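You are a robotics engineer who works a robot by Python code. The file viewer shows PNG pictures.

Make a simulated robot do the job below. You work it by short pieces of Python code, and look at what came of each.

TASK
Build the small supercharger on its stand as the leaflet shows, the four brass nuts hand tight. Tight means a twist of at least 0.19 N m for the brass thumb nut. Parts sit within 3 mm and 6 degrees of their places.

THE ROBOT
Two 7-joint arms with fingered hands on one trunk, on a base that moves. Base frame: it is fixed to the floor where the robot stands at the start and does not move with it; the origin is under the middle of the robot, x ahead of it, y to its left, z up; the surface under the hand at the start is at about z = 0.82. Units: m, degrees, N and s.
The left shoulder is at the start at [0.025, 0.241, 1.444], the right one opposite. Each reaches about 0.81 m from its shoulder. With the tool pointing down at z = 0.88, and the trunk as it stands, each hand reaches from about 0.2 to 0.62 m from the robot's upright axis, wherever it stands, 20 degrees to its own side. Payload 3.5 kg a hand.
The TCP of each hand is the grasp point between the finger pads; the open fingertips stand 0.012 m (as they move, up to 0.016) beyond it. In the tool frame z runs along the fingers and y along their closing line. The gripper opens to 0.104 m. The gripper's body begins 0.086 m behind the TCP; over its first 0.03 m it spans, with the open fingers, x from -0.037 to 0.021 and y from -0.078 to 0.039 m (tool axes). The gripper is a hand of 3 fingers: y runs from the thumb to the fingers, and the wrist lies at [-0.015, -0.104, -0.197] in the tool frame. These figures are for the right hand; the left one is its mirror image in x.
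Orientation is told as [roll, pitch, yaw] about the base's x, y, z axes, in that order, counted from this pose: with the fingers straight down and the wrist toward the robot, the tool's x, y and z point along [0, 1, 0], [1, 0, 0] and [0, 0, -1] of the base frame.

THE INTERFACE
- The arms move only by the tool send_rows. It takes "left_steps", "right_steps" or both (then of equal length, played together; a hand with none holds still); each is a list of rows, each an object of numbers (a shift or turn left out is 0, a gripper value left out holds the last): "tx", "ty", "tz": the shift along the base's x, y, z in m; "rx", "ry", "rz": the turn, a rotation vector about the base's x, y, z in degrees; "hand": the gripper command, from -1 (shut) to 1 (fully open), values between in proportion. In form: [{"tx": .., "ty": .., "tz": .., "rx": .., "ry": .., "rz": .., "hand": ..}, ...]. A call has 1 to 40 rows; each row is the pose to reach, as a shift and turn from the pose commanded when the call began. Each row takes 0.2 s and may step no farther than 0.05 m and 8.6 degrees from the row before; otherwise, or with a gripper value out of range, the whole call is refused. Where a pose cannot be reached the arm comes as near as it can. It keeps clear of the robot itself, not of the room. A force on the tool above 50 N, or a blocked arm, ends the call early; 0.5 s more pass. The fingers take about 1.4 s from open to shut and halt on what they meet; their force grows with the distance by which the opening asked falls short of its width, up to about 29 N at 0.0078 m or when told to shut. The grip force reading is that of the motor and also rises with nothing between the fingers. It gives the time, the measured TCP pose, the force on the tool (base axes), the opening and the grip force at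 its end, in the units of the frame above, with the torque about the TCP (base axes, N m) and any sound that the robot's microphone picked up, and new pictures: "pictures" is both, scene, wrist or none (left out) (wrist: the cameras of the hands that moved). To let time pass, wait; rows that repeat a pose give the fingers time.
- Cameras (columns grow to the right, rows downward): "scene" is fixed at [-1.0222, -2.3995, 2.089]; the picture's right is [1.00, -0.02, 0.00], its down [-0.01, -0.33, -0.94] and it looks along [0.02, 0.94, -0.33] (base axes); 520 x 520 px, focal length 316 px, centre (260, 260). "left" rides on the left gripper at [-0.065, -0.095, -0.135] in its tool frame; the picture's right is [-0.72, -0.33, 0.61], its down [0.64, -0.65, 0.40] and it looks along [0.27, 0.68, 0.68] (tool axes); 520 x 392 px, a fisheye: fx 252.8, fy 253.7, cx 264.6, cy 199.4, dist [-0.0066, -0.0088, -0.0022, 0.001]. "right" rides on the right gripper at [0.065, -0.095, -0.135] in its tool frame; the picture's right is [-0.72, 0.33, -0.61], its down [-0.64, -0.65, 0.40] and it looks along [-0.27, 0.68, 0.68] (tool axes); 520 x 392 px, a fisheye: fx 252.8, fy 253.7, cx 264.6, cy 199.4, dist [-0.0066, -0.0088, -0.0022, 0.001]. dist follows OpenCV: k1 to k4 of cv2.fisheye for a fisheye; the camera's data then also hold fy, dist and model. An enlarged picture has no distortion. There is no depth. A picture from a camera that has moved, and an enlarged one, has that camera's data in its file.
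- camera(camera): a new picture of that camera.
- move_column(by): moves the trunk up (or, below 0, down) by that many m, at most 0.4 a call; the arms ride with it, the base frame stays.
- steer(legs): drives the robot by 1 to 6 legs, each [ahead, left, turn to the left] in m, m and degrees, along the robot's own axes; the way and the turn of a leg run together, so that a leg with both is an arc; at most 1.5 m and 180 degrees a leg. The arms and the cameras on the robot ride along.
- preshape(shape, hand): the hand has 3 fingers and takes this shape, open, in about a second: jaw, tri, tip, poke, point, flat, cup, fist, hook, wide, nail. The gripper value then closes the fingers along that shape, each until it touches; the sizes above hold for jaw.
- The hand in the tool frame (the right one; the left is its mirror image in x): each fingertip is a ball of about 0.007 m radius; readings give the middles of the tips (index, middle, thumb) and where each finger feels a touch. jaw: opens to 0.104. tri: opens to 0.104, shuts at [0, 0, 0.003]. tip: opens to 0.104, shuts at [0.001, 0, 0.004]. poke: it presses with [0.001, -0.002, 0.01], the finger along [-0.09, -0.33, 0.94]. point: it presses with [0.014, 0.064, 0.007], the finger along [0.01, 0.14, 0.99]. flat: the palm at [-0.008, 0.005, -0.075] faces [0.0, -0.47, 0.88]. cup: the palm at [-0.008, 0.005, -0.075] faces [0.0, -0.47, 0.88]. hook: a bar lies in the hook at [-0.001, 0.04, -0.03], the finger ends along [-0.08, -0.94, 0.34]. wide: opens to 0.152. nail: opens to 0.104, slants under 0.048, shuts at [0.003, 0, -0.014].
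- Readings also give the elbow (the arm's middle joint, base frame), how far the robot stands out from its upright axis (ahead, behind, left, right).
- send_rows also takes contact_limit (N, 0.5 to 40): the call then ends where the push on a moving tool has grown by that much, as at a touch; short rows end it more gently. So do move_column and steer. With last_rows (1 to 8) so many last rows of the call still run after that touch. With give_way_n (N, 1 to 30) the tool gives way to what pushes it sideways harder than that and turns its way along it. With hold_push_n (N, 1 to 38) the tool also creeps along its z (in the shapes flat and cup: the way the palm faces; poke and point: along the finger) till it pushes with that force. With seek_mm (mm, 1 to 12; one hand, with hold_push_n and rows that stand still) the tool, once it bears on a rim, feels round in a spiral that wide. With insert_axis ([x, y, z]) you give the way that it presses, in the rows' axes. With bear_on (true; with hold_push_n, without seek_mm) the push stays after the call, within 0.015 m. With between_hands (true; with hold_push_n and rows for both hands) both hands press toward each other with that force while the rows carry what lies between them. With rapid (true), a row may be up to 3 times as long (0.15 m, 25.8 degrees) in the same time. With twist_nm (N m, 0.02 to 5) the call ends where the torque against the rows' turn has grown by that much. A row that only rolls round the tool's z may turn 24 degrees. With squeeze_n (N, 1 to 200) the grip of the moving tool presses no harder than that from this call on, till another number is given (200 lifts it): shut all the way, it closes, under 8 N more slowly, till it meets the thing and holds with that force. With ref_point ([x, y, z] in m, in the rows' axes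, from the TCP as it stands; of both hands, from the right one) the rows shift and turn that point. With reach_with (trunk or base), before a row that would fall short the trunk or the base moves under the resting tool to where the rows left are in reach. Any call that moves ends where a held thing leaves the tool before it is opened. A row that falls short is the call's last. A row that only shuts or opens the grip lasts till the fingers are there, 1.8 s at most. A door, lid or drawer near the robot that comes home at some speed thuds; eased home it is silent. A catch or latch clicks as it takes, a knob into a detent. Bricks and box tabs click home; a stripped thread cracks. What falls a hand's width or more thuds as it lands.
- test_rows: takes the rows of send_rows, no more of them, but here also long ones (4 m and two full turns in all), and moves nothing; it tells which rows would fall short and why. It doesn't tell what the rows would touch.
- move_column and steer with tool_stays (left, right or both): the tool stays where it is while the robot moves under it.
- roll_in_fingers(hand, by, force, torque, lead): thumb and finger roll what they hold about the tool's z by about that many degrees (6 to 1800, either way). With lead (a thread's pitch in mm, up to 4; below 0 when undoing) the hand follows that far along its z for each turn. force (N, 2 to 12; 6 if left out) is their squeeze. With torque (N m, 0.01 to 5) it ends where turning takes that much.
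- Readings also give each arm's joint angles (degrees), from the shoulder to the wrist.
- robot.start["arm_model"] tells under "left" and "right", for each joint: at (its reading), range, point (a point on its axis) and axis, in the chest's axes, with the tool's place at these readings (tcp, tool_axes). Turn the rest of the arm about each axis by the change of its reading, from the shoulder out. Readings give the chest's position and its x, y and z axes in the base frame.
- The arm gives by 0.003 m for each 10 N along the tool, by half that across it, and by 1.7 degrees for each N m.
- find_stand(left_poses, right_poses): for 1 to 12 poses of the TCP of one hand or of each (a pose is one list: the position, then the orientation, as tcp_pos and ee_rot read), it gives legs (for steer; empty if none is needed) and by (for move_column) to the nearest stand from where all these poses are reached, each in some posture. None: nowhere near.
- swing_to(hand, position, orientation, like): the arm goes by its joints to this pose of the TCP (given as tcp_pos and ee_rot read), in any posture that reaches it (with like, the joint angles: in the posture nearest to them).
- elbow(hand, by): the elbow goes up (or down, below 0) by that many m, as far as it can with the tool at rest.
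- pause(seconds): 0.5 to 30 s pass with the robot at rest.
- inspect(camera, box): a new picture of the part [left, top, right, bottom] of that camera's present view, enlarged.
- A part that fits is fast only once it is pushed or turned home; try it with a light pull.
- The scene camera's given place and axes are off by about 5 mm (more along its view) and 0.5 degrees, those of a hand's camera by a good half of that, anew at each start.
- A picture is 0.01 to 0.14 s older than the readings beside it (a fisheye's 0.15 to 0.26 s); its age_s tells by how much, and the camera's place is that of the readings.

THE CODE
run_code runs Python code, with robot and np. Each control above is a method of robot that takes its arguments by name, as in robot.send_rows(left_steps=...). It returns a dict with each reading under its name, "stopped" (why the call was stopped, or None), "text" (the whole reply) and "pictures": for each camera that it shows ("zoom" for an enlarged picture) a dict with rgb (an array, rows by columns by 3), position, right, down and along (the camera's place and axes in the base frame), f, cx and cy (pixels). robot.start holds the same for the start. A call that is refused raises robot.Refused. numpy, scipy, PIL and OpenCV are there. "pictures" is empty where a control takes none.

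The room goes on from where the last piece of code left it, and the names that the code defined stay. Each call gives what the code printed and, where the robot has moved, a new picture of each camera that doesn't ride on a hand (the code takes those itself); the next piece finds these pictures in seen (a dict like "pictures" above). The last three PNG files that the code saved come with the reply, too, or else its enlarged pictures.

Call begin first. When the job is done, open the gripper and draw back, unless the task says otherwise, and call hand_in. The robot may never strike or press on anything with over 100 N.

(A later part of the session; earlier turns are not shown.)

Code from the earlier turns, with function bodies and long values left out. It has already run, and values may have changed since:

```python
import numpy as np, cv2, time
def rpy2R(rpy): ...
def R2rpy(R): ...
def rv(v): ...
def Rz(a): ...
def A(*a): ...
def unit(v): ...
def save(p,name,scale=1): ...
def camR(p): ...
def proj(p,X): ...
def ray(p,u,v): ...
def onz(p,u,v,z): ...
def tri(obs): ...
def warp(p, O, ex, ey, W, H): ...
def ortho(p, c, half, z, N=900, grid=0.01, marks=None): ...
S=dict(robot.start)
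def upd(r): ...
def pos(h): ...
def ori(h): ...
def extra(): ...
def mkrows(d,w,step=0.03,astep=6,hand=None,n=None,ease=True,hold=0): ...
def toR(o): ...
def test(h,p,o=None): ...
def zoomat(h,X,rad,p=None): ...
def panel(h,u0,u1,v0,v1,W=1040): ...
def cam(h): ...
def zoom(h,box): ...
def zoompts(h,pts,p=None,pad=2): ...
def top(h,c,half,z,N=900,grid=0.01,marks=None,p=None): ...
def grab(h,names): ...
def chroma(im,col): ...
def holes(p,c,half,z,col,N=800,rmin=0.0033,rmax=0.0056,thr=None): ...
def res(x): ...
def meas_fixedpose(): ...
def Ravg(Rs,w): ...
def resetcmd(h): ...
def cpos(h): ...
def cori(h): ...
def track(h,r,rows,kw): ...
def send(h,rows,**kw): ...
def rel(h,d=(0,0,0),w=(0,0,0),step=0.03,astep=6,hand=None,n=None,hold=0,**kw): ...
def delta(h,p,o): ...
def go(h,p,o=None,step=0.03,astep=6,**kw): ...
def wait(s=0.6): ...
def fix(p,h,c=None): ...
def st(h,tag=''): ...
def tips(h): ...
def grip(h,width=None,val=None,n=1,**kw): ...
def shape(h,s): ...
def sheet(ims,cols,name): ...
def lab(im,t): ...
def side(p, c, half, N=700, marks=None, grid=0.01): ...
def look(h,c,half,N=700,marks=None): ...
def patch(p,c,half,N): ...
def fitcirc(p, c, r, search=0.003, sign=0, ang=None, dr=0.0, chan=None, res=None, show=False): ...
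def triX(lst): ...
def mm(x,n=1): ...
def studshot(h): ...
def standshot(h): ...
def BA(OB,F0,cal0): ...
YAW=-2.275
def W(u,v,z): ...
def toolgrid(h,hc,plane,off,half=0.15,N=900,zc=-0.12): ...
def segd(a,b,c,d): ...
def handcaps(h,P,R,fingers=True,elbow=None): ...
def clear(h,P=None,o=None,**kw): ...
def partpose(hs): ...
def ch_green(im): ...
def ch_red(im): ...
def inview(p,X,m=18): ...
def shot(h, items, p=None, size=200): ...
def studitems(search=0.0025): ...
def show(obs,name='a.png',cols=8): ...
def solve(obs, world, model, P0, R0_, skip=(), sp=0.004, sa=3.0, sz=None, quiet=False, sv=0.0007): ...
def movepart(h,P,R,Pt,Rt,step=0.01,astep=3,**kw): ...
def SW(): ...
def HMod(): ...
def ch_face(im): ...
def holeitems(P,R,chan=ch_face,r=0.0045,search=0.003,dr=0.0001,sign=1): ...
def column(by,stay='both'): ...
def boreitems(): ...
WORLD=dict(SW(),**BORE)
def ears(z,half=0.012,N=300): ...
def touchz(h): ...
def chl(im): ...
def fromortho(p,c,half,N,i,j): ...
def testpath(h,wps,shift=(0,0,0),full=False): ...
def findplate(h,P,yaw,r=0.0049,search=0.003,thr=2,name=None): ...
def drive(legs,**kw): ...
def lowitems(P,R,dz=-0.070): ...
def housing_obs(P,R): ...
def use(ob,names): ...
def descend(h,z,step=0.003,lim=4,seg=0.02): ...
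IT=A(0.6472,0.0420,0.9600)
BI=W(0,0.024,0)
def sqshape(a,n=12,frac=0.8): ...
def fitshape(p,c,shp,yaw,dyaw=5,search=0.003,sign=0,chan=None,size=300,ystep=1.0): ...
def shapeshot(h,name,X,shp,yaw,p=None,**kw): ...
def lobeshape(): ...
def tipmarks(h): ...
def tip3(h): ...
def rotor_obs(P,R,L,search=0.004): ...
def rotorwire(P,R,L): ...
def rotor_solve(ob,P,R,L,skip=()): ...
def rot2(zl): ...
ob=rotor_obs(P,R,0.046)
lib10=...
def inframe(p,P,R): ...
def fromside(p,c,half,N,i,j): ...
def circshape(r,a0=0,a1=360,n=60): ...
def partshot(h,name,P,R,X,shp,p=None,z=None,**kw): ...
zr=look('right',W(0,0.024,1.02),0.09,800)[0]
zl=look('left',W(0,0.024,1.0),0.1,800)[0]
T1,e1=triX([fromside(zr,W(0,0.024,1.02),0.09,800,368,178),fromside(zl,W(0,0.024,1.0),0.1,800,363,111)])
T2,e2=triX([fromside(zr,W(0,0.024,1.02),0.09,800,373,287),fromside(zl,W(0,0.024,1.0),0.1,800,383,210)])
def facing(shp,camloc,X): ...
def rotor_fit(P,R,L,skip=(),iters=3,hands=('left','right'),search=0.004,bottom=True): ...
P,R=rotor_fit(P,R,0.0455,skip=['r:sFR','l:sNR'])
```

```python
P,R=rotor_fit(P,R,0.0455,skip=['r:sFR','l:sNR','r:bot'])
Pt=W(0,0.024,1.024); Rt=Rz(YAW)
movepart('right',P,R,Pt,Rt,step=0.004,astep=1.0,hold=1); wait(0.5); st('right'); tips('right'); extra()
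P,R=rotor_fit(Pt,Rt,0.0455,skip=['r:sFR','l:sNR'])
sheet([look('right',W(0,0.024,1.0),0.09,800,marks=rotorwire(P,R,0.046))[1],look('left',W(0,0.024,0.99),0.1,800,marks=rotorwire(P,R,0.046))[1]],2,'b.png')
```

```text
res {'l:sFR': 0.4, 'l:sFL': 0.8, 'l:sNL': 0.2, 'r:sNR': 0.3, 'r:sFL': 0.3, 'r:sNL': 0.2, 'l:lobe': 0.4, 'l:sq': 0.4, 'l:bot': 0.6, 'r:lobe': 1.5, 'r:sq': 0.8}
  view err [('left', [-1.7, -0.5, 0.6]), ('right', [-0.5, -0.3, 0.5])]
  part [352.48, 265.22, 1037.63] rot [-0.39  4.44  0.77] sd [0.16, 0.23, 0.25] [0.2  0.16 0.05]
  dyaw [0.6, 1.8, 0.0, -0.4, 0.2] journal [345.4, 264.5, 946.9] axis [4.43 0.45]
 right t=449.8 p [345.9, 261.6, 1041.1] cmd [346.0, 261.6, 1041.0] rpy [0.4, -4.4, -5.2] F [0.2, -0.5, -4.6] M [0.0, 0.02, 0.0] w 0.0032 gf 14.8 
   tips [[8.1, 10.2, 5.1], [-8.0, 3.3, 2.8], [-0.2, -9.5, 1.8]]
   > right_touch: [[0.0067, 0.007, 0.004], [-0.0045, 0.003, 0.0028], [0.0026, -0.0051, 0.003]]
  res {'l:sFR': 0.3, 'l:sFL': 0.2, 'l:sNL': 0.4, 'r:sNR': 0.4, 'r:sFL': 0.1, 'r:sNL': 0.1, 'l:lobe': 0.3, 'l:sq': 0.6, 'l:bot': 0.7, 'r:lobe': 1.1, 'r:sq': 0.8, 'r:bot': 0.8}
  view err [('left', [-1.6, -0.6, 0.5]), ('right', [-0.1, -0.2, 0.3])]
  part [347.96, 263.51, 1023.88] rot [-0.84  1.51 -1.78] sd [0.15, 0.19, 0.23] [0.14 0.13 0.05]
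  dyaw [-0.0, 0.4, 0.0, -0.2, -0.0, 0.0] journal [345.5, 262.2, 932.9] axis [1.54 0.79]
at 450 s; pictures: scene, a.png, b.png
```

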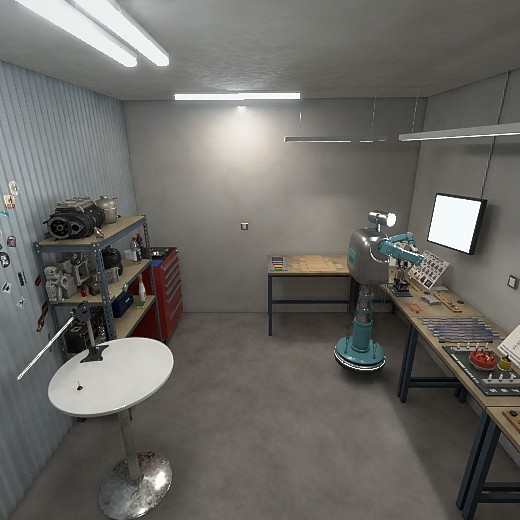

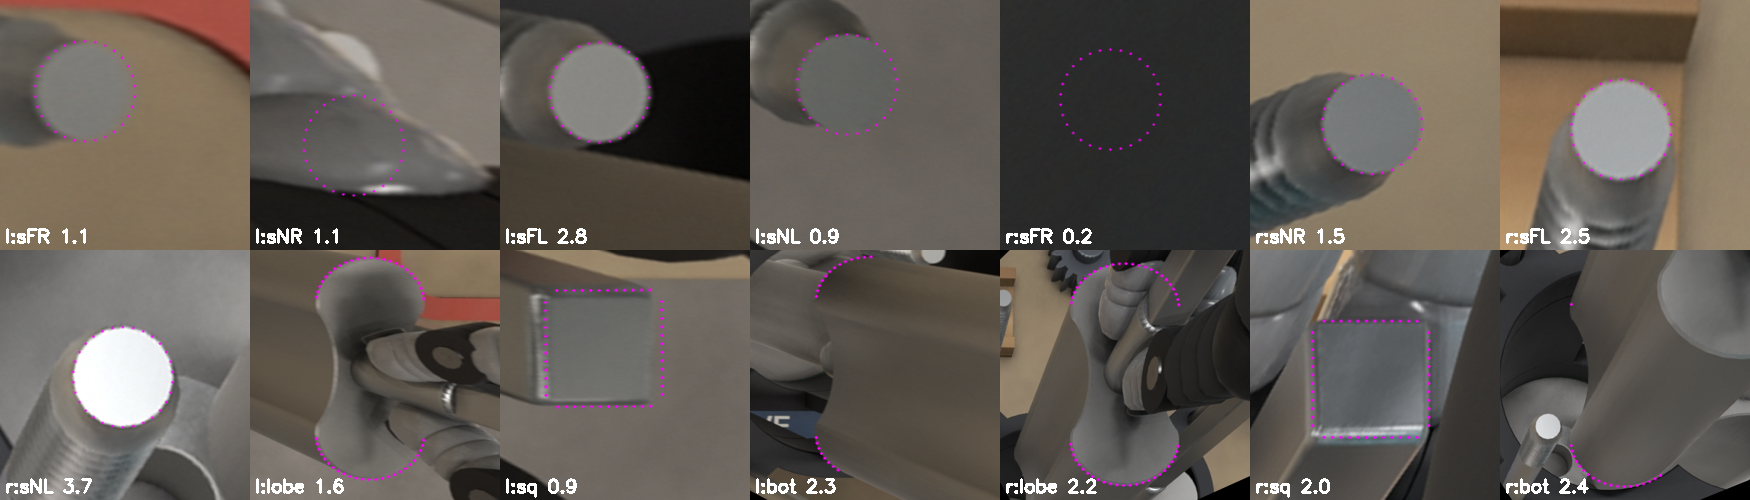

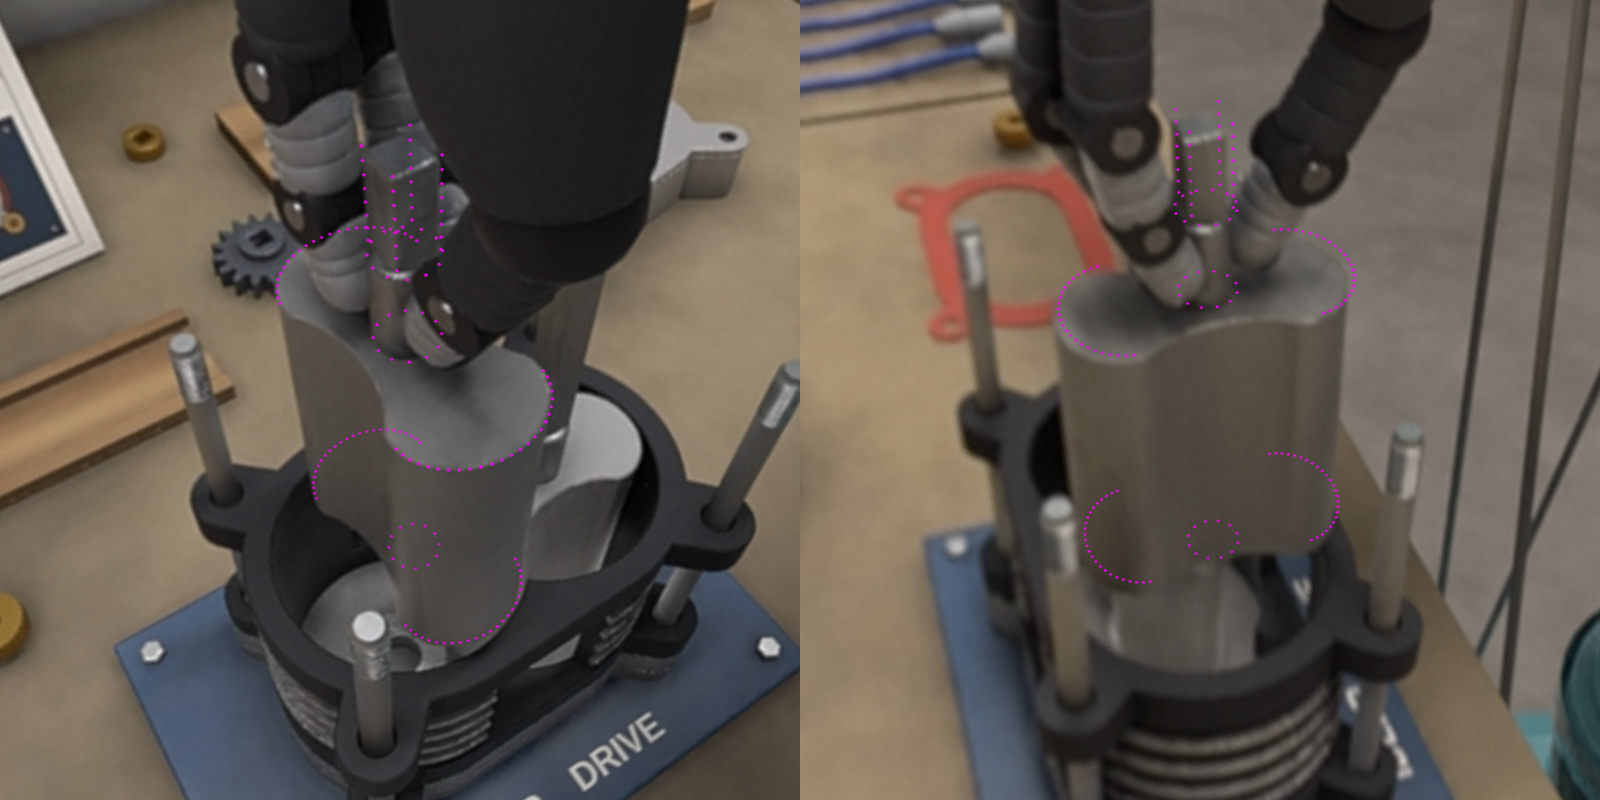

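```python
def right_rotor(P,R,zt,gain=1.5,v=0.024,yaw=YAW,h='right'):
    t=cpos(h); ax=R[:,2]; w=np.degrees(np.cross(ax,[0,0,1])); dy=yaw-np.degrees(np.arctan2(R[1,0],R[0,0]))
    Pt=W(0,v,zt); d=Pt+rv(w)@(t-P)-t
    rel(h,d,w*gain+A(0,0,dy),step=0.003,astep=1.0,hold=1); return Pt
Pt=right_rotor(P,R,1.018); wait(0.5); st('right'); extra()
P,R=rotor_fit(Pt,Rt,0.0455,skip=['r:sFR','l:sNR'])
```

```text
right t=451.2 p [347.8, 261.4, 1035.5] cmd [347.5, 261.7, 1035.1] rpy [2.0, -6.5, -5.9] F [0.4, 0.0, -4.2] M [-0.01, 0.02, 0.0] w 0.001 gf 14.8 
   > right_touch: [[0.0084, 0.0049, 0.004], [-0.0041, 0.0037, 0.0042], [0.0014, -0.005, 0.0031]]
  res {'l:sFR': 0.7, 'l:sFL': 0.4, 'l:sNL': 0.2, 'r:sNR': 0.4, 'r:sFL': 0.5, 'r:sNL': 0.4, 'l:lobe': 2.1, 'l:sq': 1.8, 'l:bot': 2.9, 'r:lobe': 9.3, 'r:sq': 1.3, 'r:bot': 6.7}
  view err [('left', [-1.4, -0.6, 0.0]), ('right', [0.2, -0.2, -0.2])]
  part [349.84, 263.52, 1016.73] rot [-0.06  1.01 -0.37] sd [0.18, 0.23, 0.25] [0.16 0.2  0.05]
  dyaw [-3.8, -0.2, 0.0, 1.0, -1.2, 0.0] journal [348.2, 263.4, 925.7] axis [1.01 0.05]
at 451 s; pictures: scene, a.png
```

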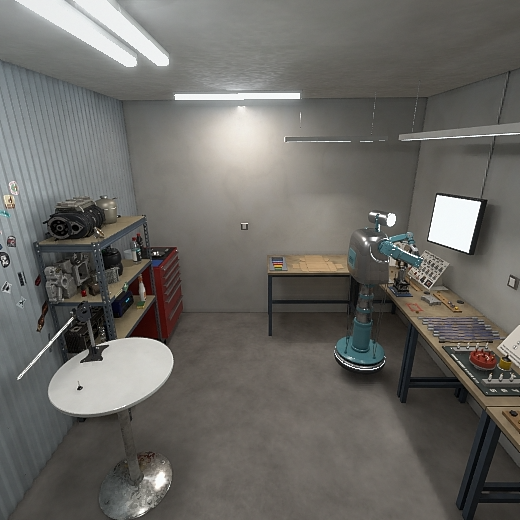

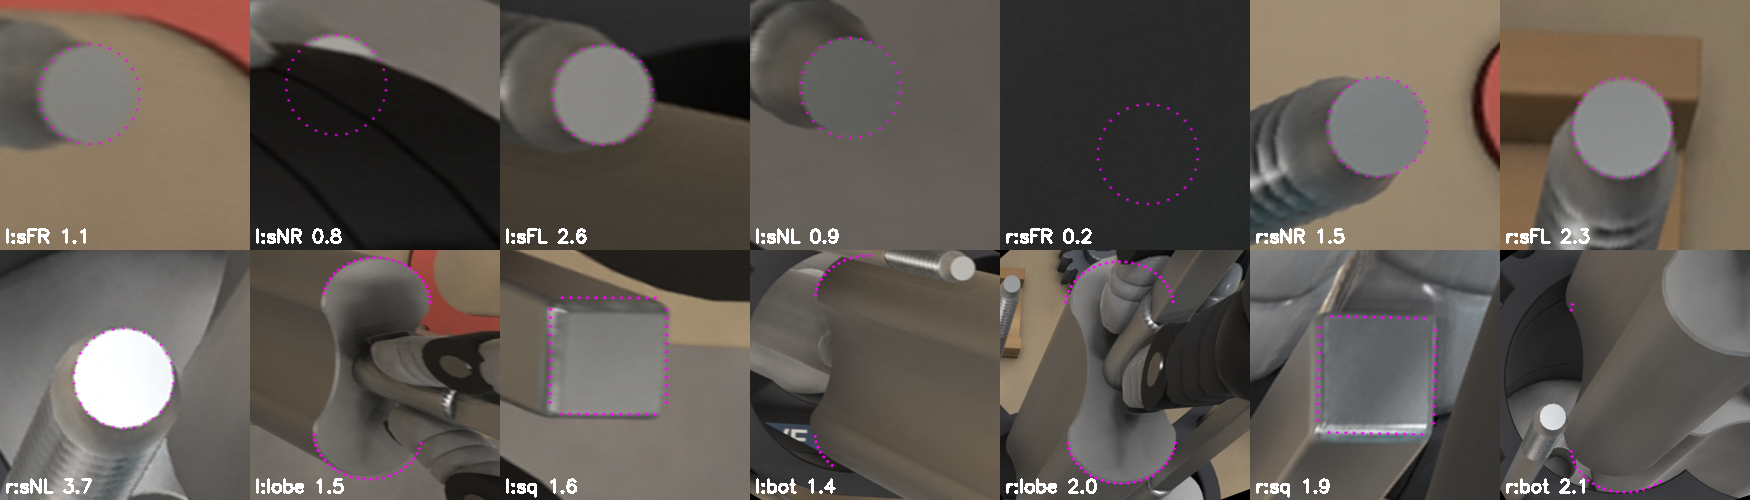

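```python
P,R=rotor_fit(Pt,Rt,0.0455,skip=['r:sFR','l:sNR','r:bot'],iters=4); st('right')
sheet([look('right',W(0,0.024,0.985),0.075,800,marks=rotorwire(P,R,0.046))[1],look('left',W(0,0.024,0.98),0.08,800,marks=rotorwire(P,R,0.046))[1]],2,'b.png')
```

```text
res {'l:sFR': 0.3, 'l:sFL': 0.3, 'l:sNL': 0.6, 'r:sNR': 0.6, 'r:sFL': 0.3, 'r:sNL': 0.0, 'l:lobe': 1.2, 'l:sq': 0.9, 'l:bot': 0.6, 'r:lobe': 0.6, 'r:sq': 0.9}
  view err [('left', [-1.5, -0.5, 0.6]), ('right', [0.2, -0.1, -0.0])]
  part [350.59, 264.51, 1017.88] rot [ 0.53 -1.04  0.12] sd [0.16, 0.21, 0.23] [0.19 0.17 0.05]
  dyaw [-0.0, 1.2, 0.0, 0.4, 0.8] journal [352.2, 265.4, 926.9] axis [-1.04 -0.53]
 right t=451.2 p [347.8, 261.4, 1035.5] cmd [347.5, 261.7, 1035.1] rpy [2.0, -6.5, -5.9] F [0.4, 0.0, -4.2] M [-0.01, 0.02, 0.0] w 0.001 gf 14.8
at 451 s; pictures: a.png, b.png
```

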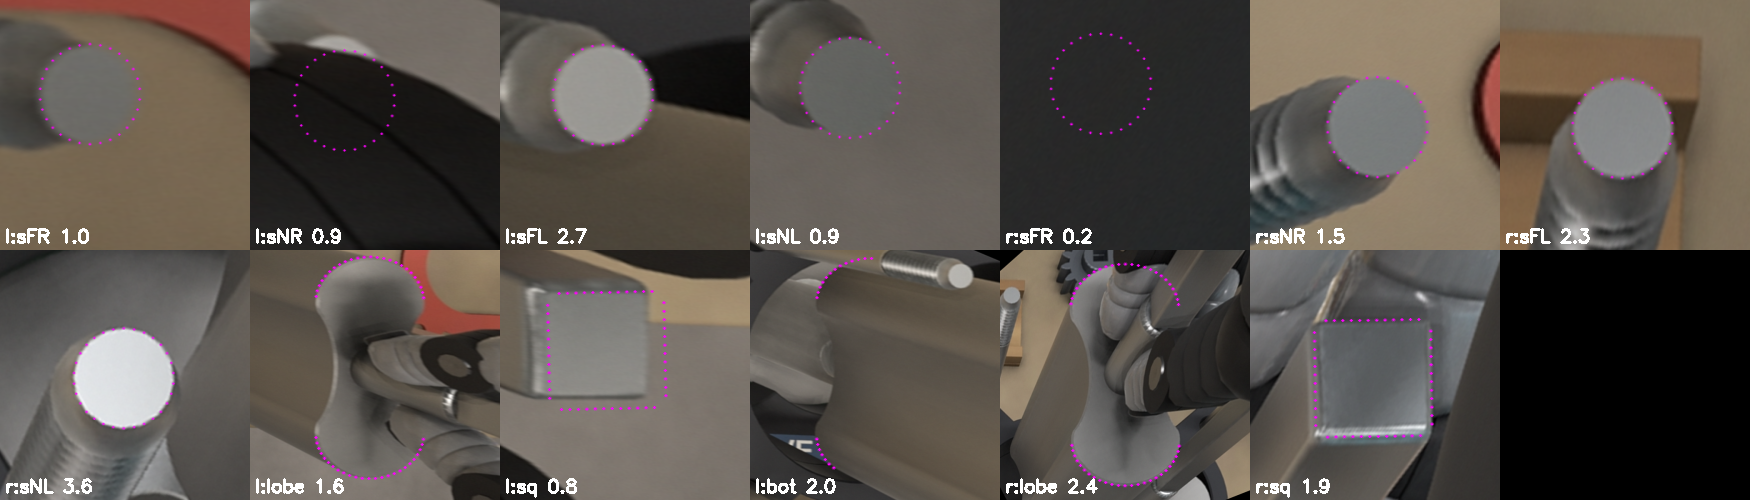

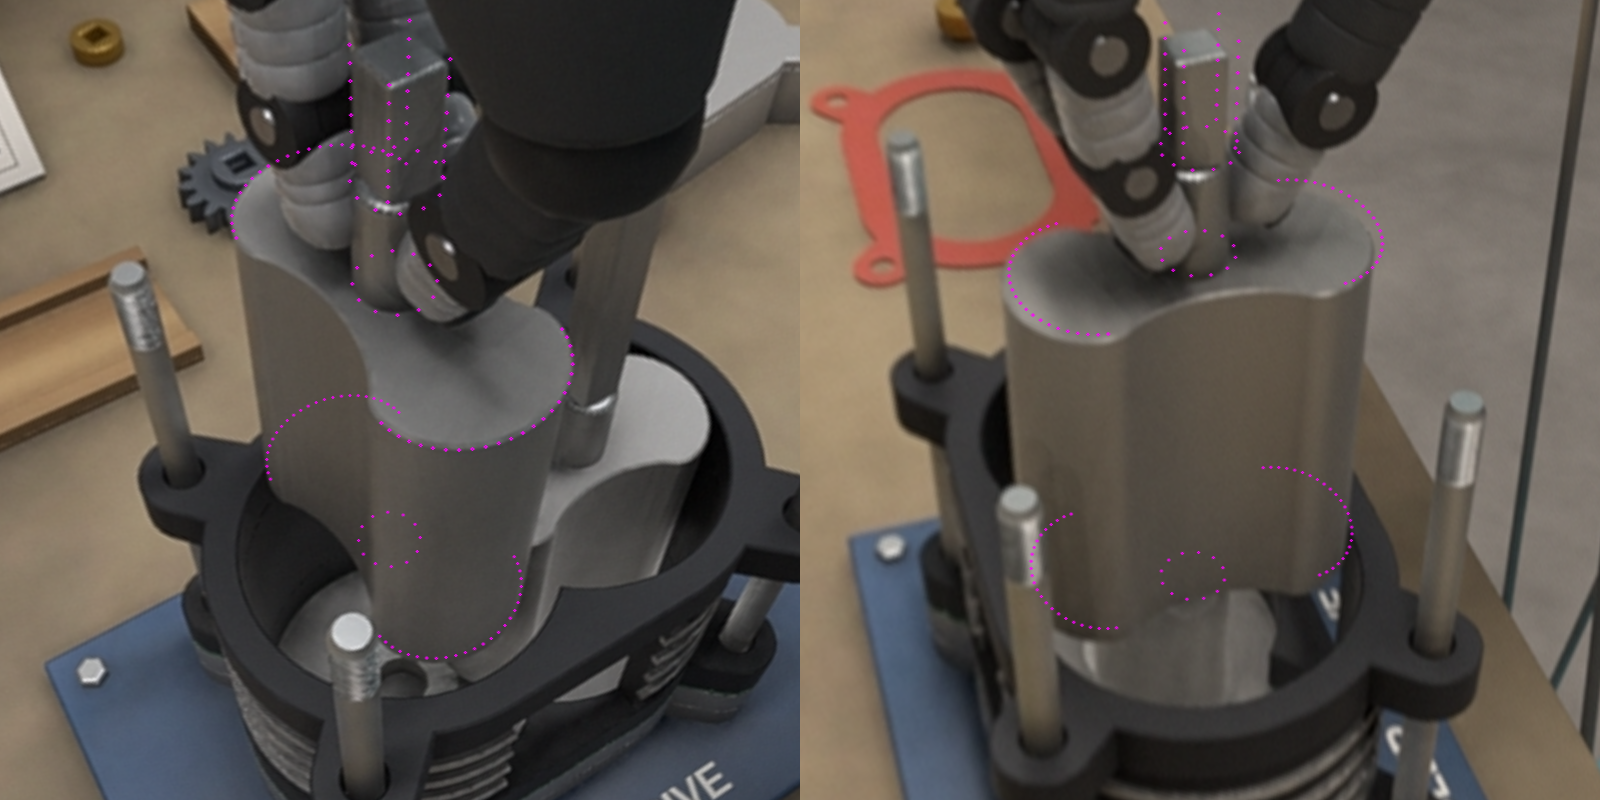

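```python
wait(0.6)
P,R=rotor_fit(P,R,0.0455,skip=['r:sFR','l:sNR','r:bot'],iters=3); st('right'); extra()
b=P+R@A(0,0,-0.08); d=W(0,0.0243,0)-b; d[2]=0; dy=YAW-np.degrees(np.arctan2(R[1,0],R[0,0])); print(mm(d),dy)
if np.linalg.norm(d)<0.004:
    rel('right',d,[0,0,dy],n=2); ztcp=cpos('right')[2]-P[2]
    descend('right',0.985+ztcp,step=0.003,lim=3,seg=0.04); extra()
sheet([look('right',W(0,0.024,0.97),0.075,800)[1],look('left',W(0,0.024,0.96),0.08,800)[1]],2,'b.png')
```

```text
res {'l:sFR': 0.2, 'l:sFL': 0.6, 'l:sNL': 0.5, 'r:sNR': 0.0, 'r:sFL': 0.5, 'r:sNL': 0.5, 'l:lobe': 2.3, 'l:sq': 1.6, 'l:bot': 1.8, 'r:lobe': 2.6, 'r:sq': 1.3}
  view err [('left', [-1.6, -0.5, 0.6]), ('right', [-0.1, -0.2, -0.1])]
  part [350.59, 264.89, 1018.24] rot [ 1.61 -1.13 13.6 ] sd [0.18, 0.24, 0.24] [0.22 0.19 0.05]
  dyaw [4.0, -0.0, 0.0, 3.0, 2.0] journal [351.7, 267.8, 927.3] axis [-0.72 -1.83]
 right t=451.8 p [347.9, 261.5, 1035.6] cmd [347.5, 261.7, 1035.1] rpy [2.0, -6.7, -5.8] F [0.2, -1.3, -5.6] M [-0.03, 0.08, 0.0] w 0.0024 gf 15.2 
   > right_touch: [[0.0074, 0.0063, 0.004], [-0.0045, 0.004, 0.0028], [-0.0002, -0.0033, 0.0032]]
[-1.7, -3.3, 0.0] -15.871008725946236
 right t=453.9 p [343.8, 259.4, 1031.6] cmd [343.8, 259.4, 1031.6] rpy [2.0, -6.6, -21.9] F [0.2, -0.2, -5.0] M [-0.04, 0.01, 0.0] w 0.0019 gf 14.9 STOP:stopped in row 4 (right hand): the force on the tool changed by as much as was asked; the commanded pose now lies on the row's line, as far along as the tool got
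   > right_touch: [[0.0079, 0.0056, 0.0043], [-0.0047, 0.0022, 0.0041], [0.0012, -0.0062, 0.0031]]
   > right joints allow a turn about the tool's z of: [30.0, -110.0]
   > stopped in row 4 (right hand): the force on the tool changed by as much as was asked; the commanded pose now lies on the row's line, as far along as the tool got
at 454 s; pictures: scene, a.png, b.png
```

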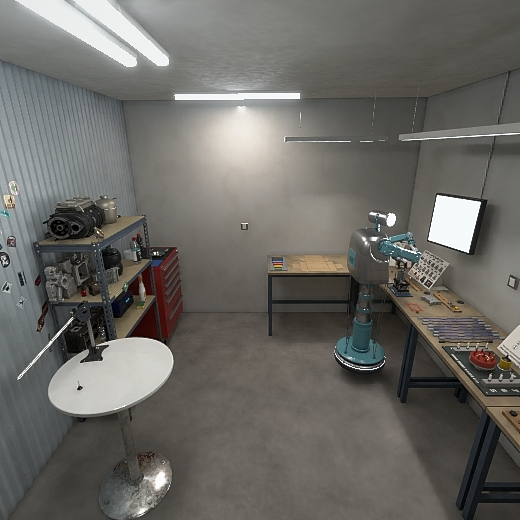

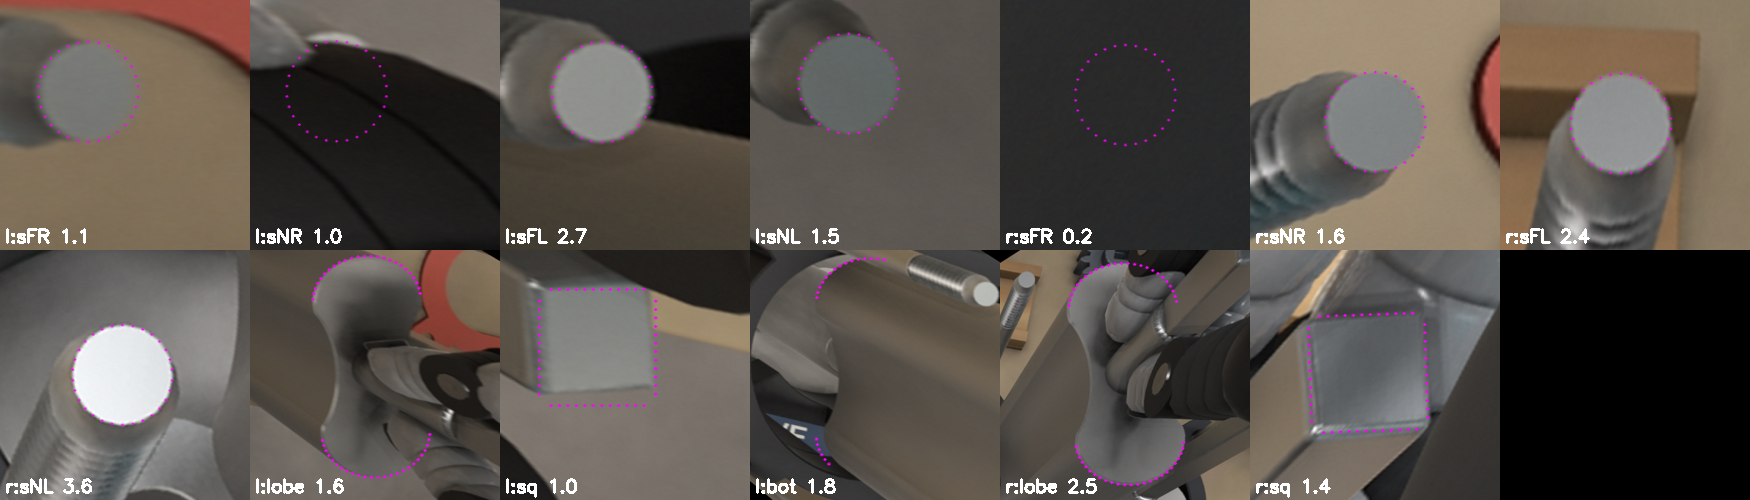

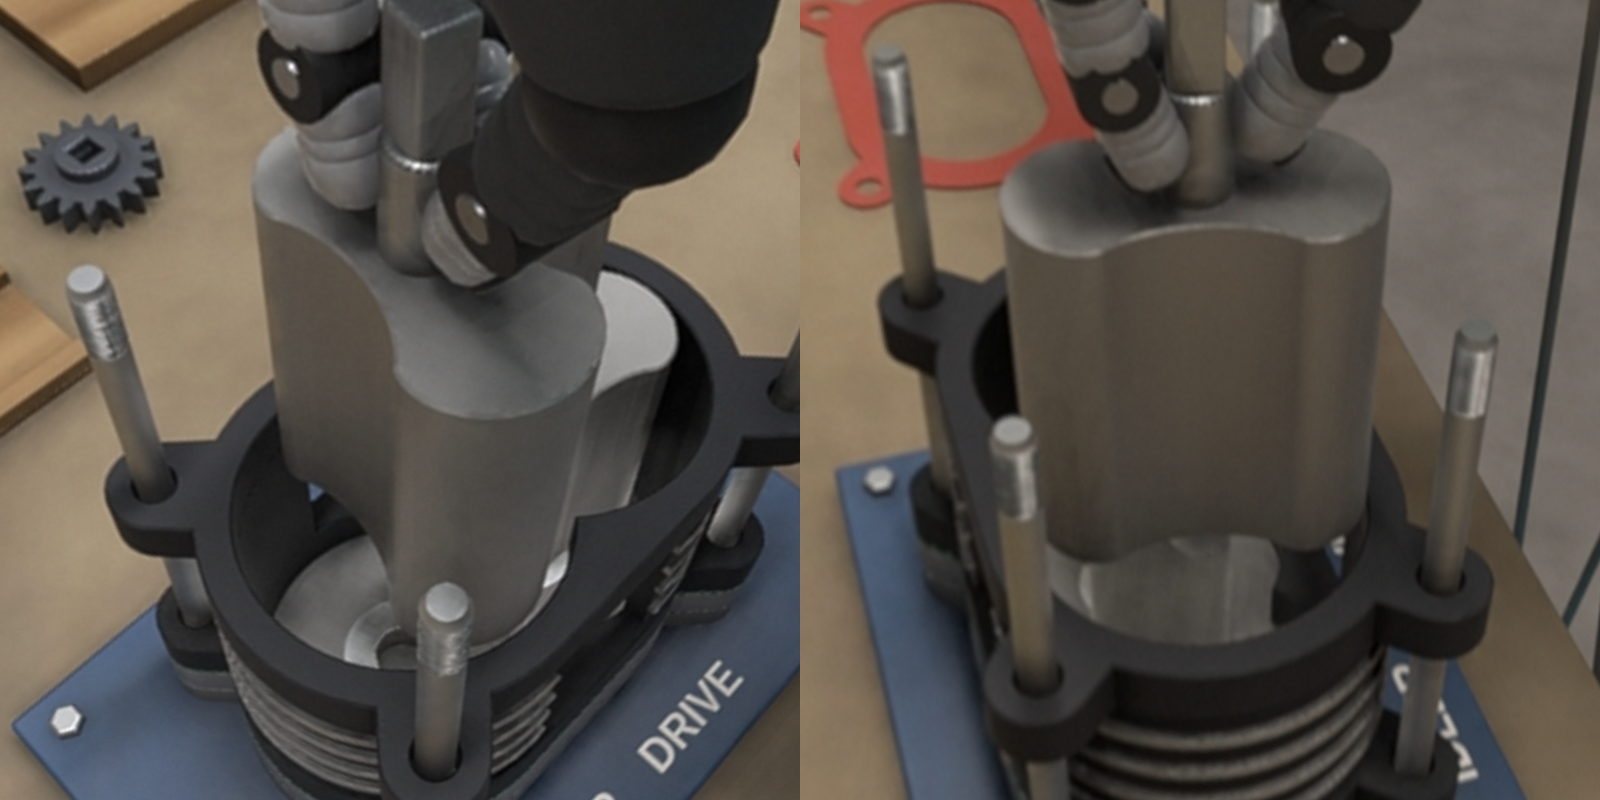

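```python
Pg=cpos('right')+A(0.003,0.002,-0.017)
o=shapeshot('right','lobe',Pg,lobeshape(),-2,dyaw=15,search=0.005); print(mm(o['Y']),o['yaw'])
P,R=rotor_fit(o['Y'],Rz(o['yaw']),0.0455,skip=['r:sFR','l:sNR','r:bot'],iters=4); st('right')
sheet([look('right',W(0,0.024,0.985),0.075,800,marks=rotorwire(P,R,0.046))[1],look('left',W(0,0.024,0.98),0.08,800,marks=rotorwire(P,R,0.046))[1]],2,'b.png')
```

```text
[346.9, 262.0, 1014.6] -16.0
  res {'l:sFR': 0.4, 'l:sFL': 0.2, 'l:sNL': 0.7, 'r:sNR': 0.5, 'r:sFL': 0.6, 'r:sNL': 0.4, 'l:lobe': 0.8, 'l:sq': 1.5, 'l:bot': 0.4, 'r:lobe': 0.7, 'r:sq': 1.2}
  view err [('left', [-1.5, -0.6, 0.6]), ('right', [1.1, -0.4, 0.3])]
  part [348.61, 261.02, 1013.21] rot [  1.33   0.3  -15.1 ] sd [0.15, 0.25, 0.26] [0.21 0.16 0.05]
  dyaw [-0.0, -2.0, 0.0, -0.4, 0.8] journal [348.7, 263.2, 922.2] axis [-0.06 -1.36]
 right t=453.9 p [343.8, 259.4, 1031.6] cmd [343.8, 259.4, 1031.6] rpy [2.0, -6.6, -21.9] F [0.2, -0.2, -5.0] M [-0.04, 0.01, 0.0] w 0.0019 gf 14.9 STOP:stopped in row 4 (right hand): the force on the tool changed by as much as was asked; the commanded pose now lies on the row's line, as far along as the tool got
at 454 s; pictures: a.png, b.png
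```

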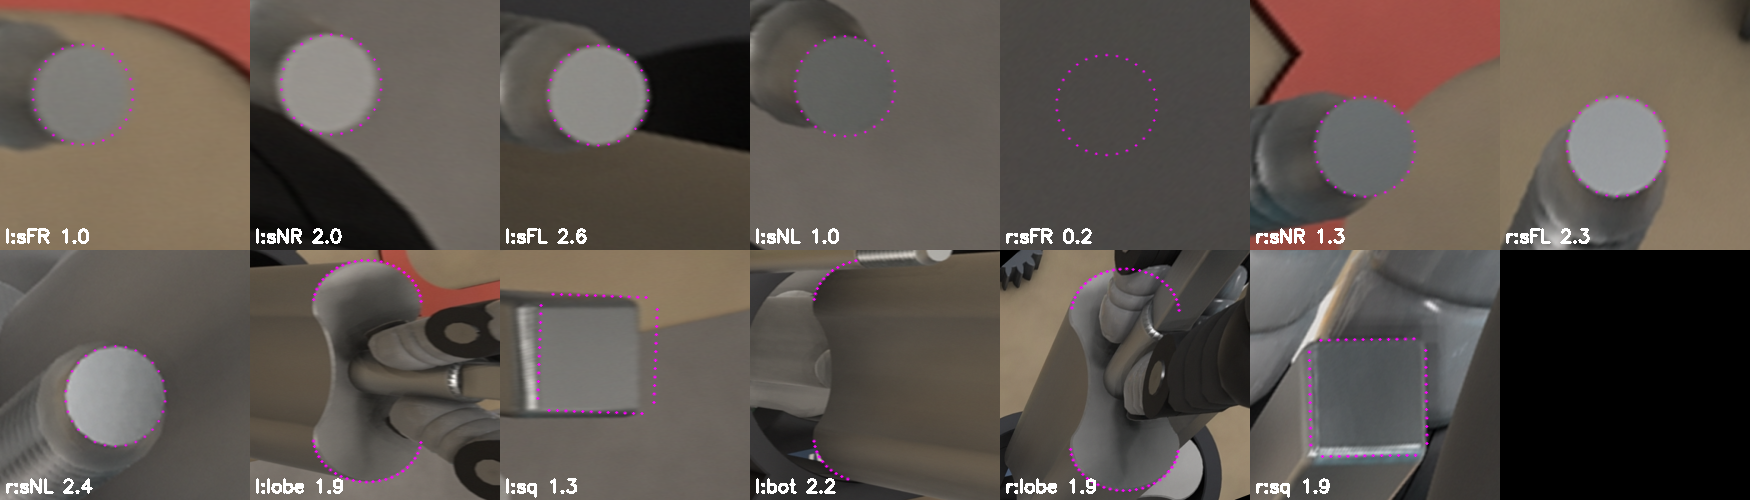

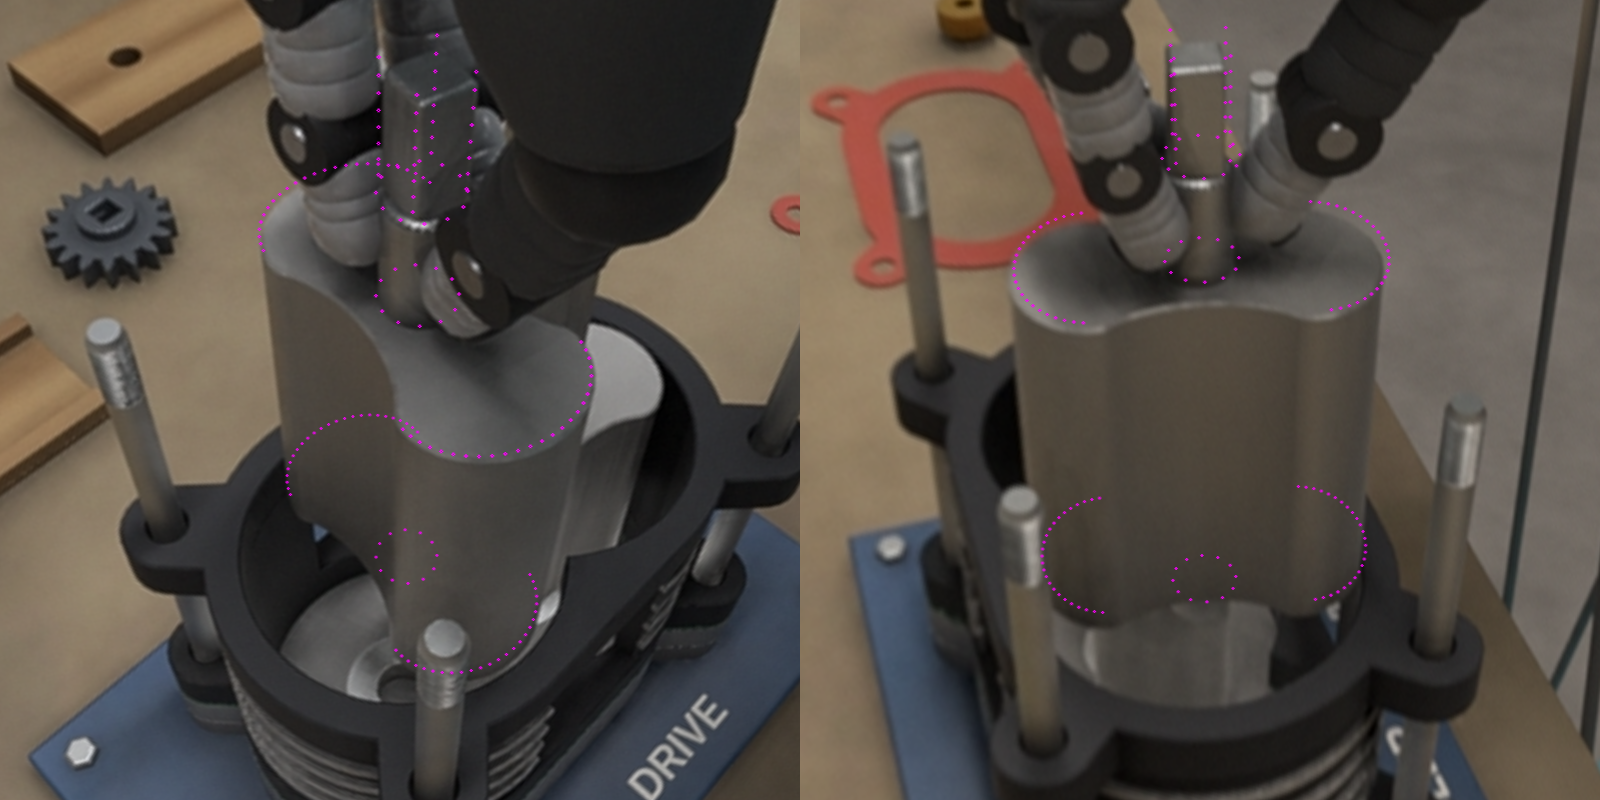

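```python
rel('right',[0.0018,0.0018,0.002],n=1)
rel('right',[0.0006,0.0,0],[0,0,13],astep=2)
for k in range(4):
    wait(0.5); Pg=cpos('right')+A(0.003,0.002,-0.018)
    o=shapeshot('right','lobe',Pg,lobeshape(),-2,dyaw=20,search=0.004,ystep=2); print(mm(o['Y']),round(o['yaw'],1),S['right_width'],S['right_finger_force'],mm(touchz('right')))
P,R=rotor_fit(o['Y'],Rz(o['yaw']),0.0455,skip=['r:sFR','l:sNR','r:bot','l:sq'],iters=3); st('right')
```

```text
[351.0, 263.5, 1014.8] 1.6 0.0019 14.4 [[8.0, 5.9, 3.6], [-4.2, 2.7, 4.8], [0.8, -5.7, 2.8]]
[351.0, 263.4, 1014.8] 1.2 0.0019 15.2 [[7.6, 5.5, 4.1], [-4.1, 2.2, 4.0], [1.7, -6.0, 2.6]]
[350.9, 263.6, 1014.8] -0.0 0.0019 14.8 [[8.7, 5.9, 3.5], [-4.9, 2.5, 2.9], [2.9, -5.7, 2.8]]
[350.9, 263.6, 1014.8] -0.0 0.0019 14.6 [[7.8, 6.3, 3.4], [-3.8, 2.2, 2.6], [1.6, -5.8, 2.6]]
  res {'l:sFR': 0.2, 'l:sFL': 0.3, 'l:sNL': 0.5, 'r:sNR': 0.3, 'r:sFL': 0.1, 'r:sNL': 0.1, 'l:lobe': 0.5, 'l:bot': 0.4, 'r:lobe': 0.6, 'r:sq': 0.7}
  view err [('left', [-1.5, -0.4, 0.8]), ('right', [0.1, 0.0, 0.2])]
  part [350.47, 263.52, 1014.76] rot [ 2.25 -1.15  0.87] sd [0.19, 0.25, 0.3] [0.22 0.22 0.05]
  dyaw [-0.0, 0.0, -0.0, -0.8] journal [352.2, 267.1, 923.8] axis [-1.11 -2.27]
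 right t=458.4 p [347.8, 261.2, 1033.6] cmd [347.3, 261.0, 1032.9] rpy [2.0, -6.7, -8.8] F [-0.5, 0.7, -5.5] M [-0.07, 0.0, -0.03] w 0.0019 gf 14.6
at 458 s; pictures: scene, a.png
```

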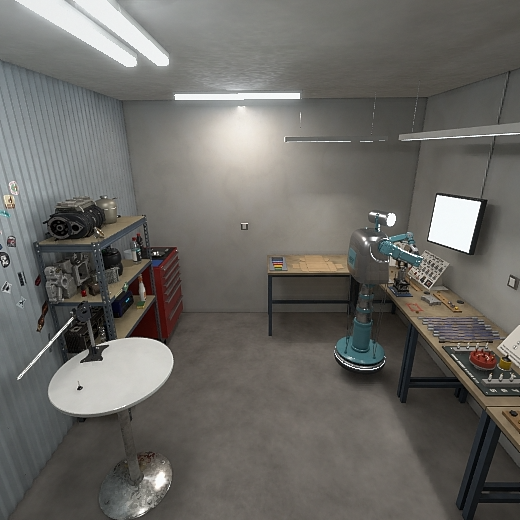

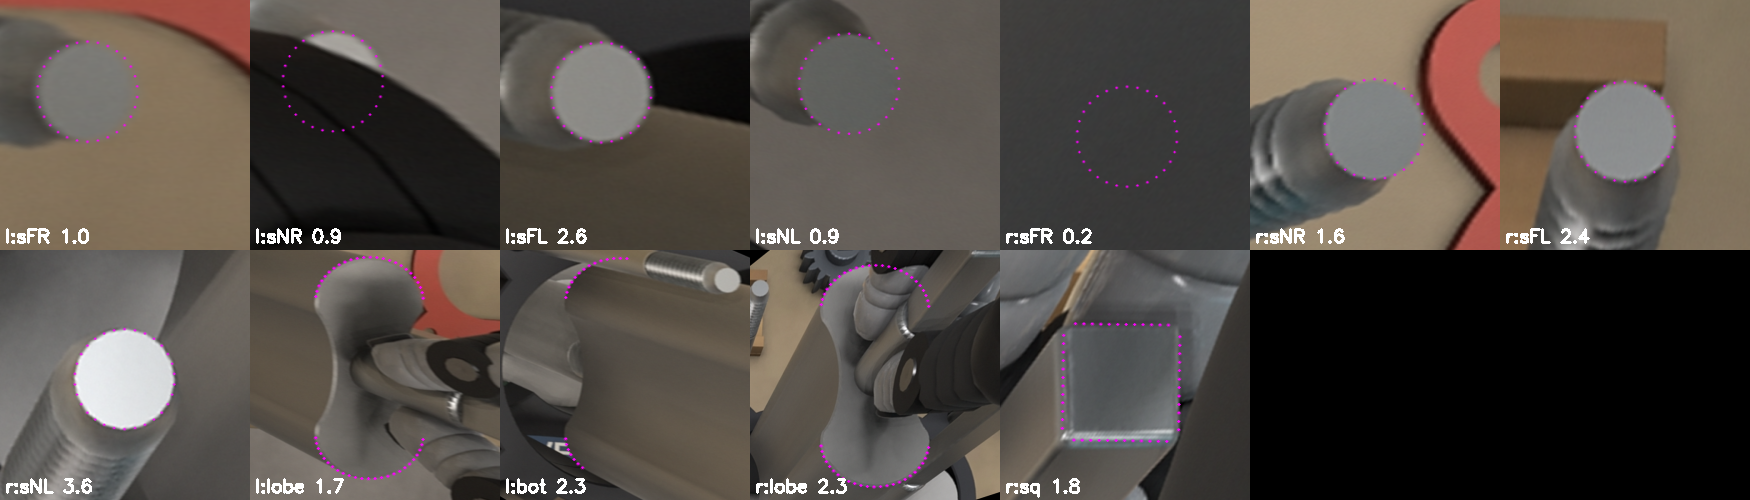

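```python
Pt=right_rotor(P,R,1.0145,gain=1.0,v=0.0243); wait(0.8)
P,R=rotor_fit(Pt,Rt,0.0455,skip=['r:sFR','l:sNR','r:bot','l:sq'],iters=3); st('right')
b=P+R@A(0,0,-0.08); d=W(0,0.0245,0)-b; d[2]=0; dy=YAW-np.degrees(np.arctan2(R[1,0],R[0,0])); print(mm(d),dy)
if np.linalg.norm(d)<0.003 and abs(dy)<4:
    rel('right',d,[0,0,dy],n=2); ztcp=cpos('right')[2]-P[2]
    descend('right',0.985+ztcp,step=0.002,lim=3,seg=0.04); extra()
sheet([look('right',W(0,0.024,0.97),0.075,800)[1],look('left',W(0,0.024,0.96),0.08,800)[1]],2,'b.png')
```

```text
res {'l:sFR': 0.3, 'l:sFL': 0.4, 'l:sNL': 0.9, 'r:sNR': 0.6, 'r:sFL': 0.2, 'r:sNL': 0.1, 'l:lobe': 0.9, 'l:bot': 1.0, 'r:lobe': 1.4, 'r:sq': 1.0}
  view err [('left', [-1.5, -0.3, 1.0]), ('right', [-0.1, -0.4, -0.1])]
  part [349.92, 264.53, 1014.6] rot [ 0.95 -0.11 -1.38] sd [0.19, 0.29, 0.33] [0.22 0.23 0.05]
  dyaw [-1.0, 0.0, 0.8, -1.0] journal [350.1, 266.0, 923.6] axis [-0.13 -0.95]
 right t=460.5 p [348.3, 262.2, 1032.7] cmd [347.3, 262.3, 1032.6] rpy [-0.4, -5.8, -11.5] F [-1.4, 0.5, -4.9] M [-0.04, 0.03, 0.01] w 0.0019 gf 15.2 
[-0.2, -1.5, 0.0] -0.8984725766625719
 right t=464.3 p [348.3, 259.6, 1012.7] cmd [348.3, 259.6, 1012.7] rpy [-0.2, -5.7, -12.8] F [-0.7, -0.2, -0.1] M [0.0, -0.04, 0.01] w 0.0002 gf 14.7 STOP:stopped in row 12 (right hand): the force on the tool changed by as much as was asked; the commanded pose now lies on the row's line, as far along as the tool got
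   > right joints allow a turn about the tool's z of: [40.0, -100.0]
   > stopped in row 12 (right hand): the force on the tool changed by as much as was asked; the commanded pose now lies on the row's line, as far along as the tool got
at 464 s; pictures: scene, a.png, b.png
```

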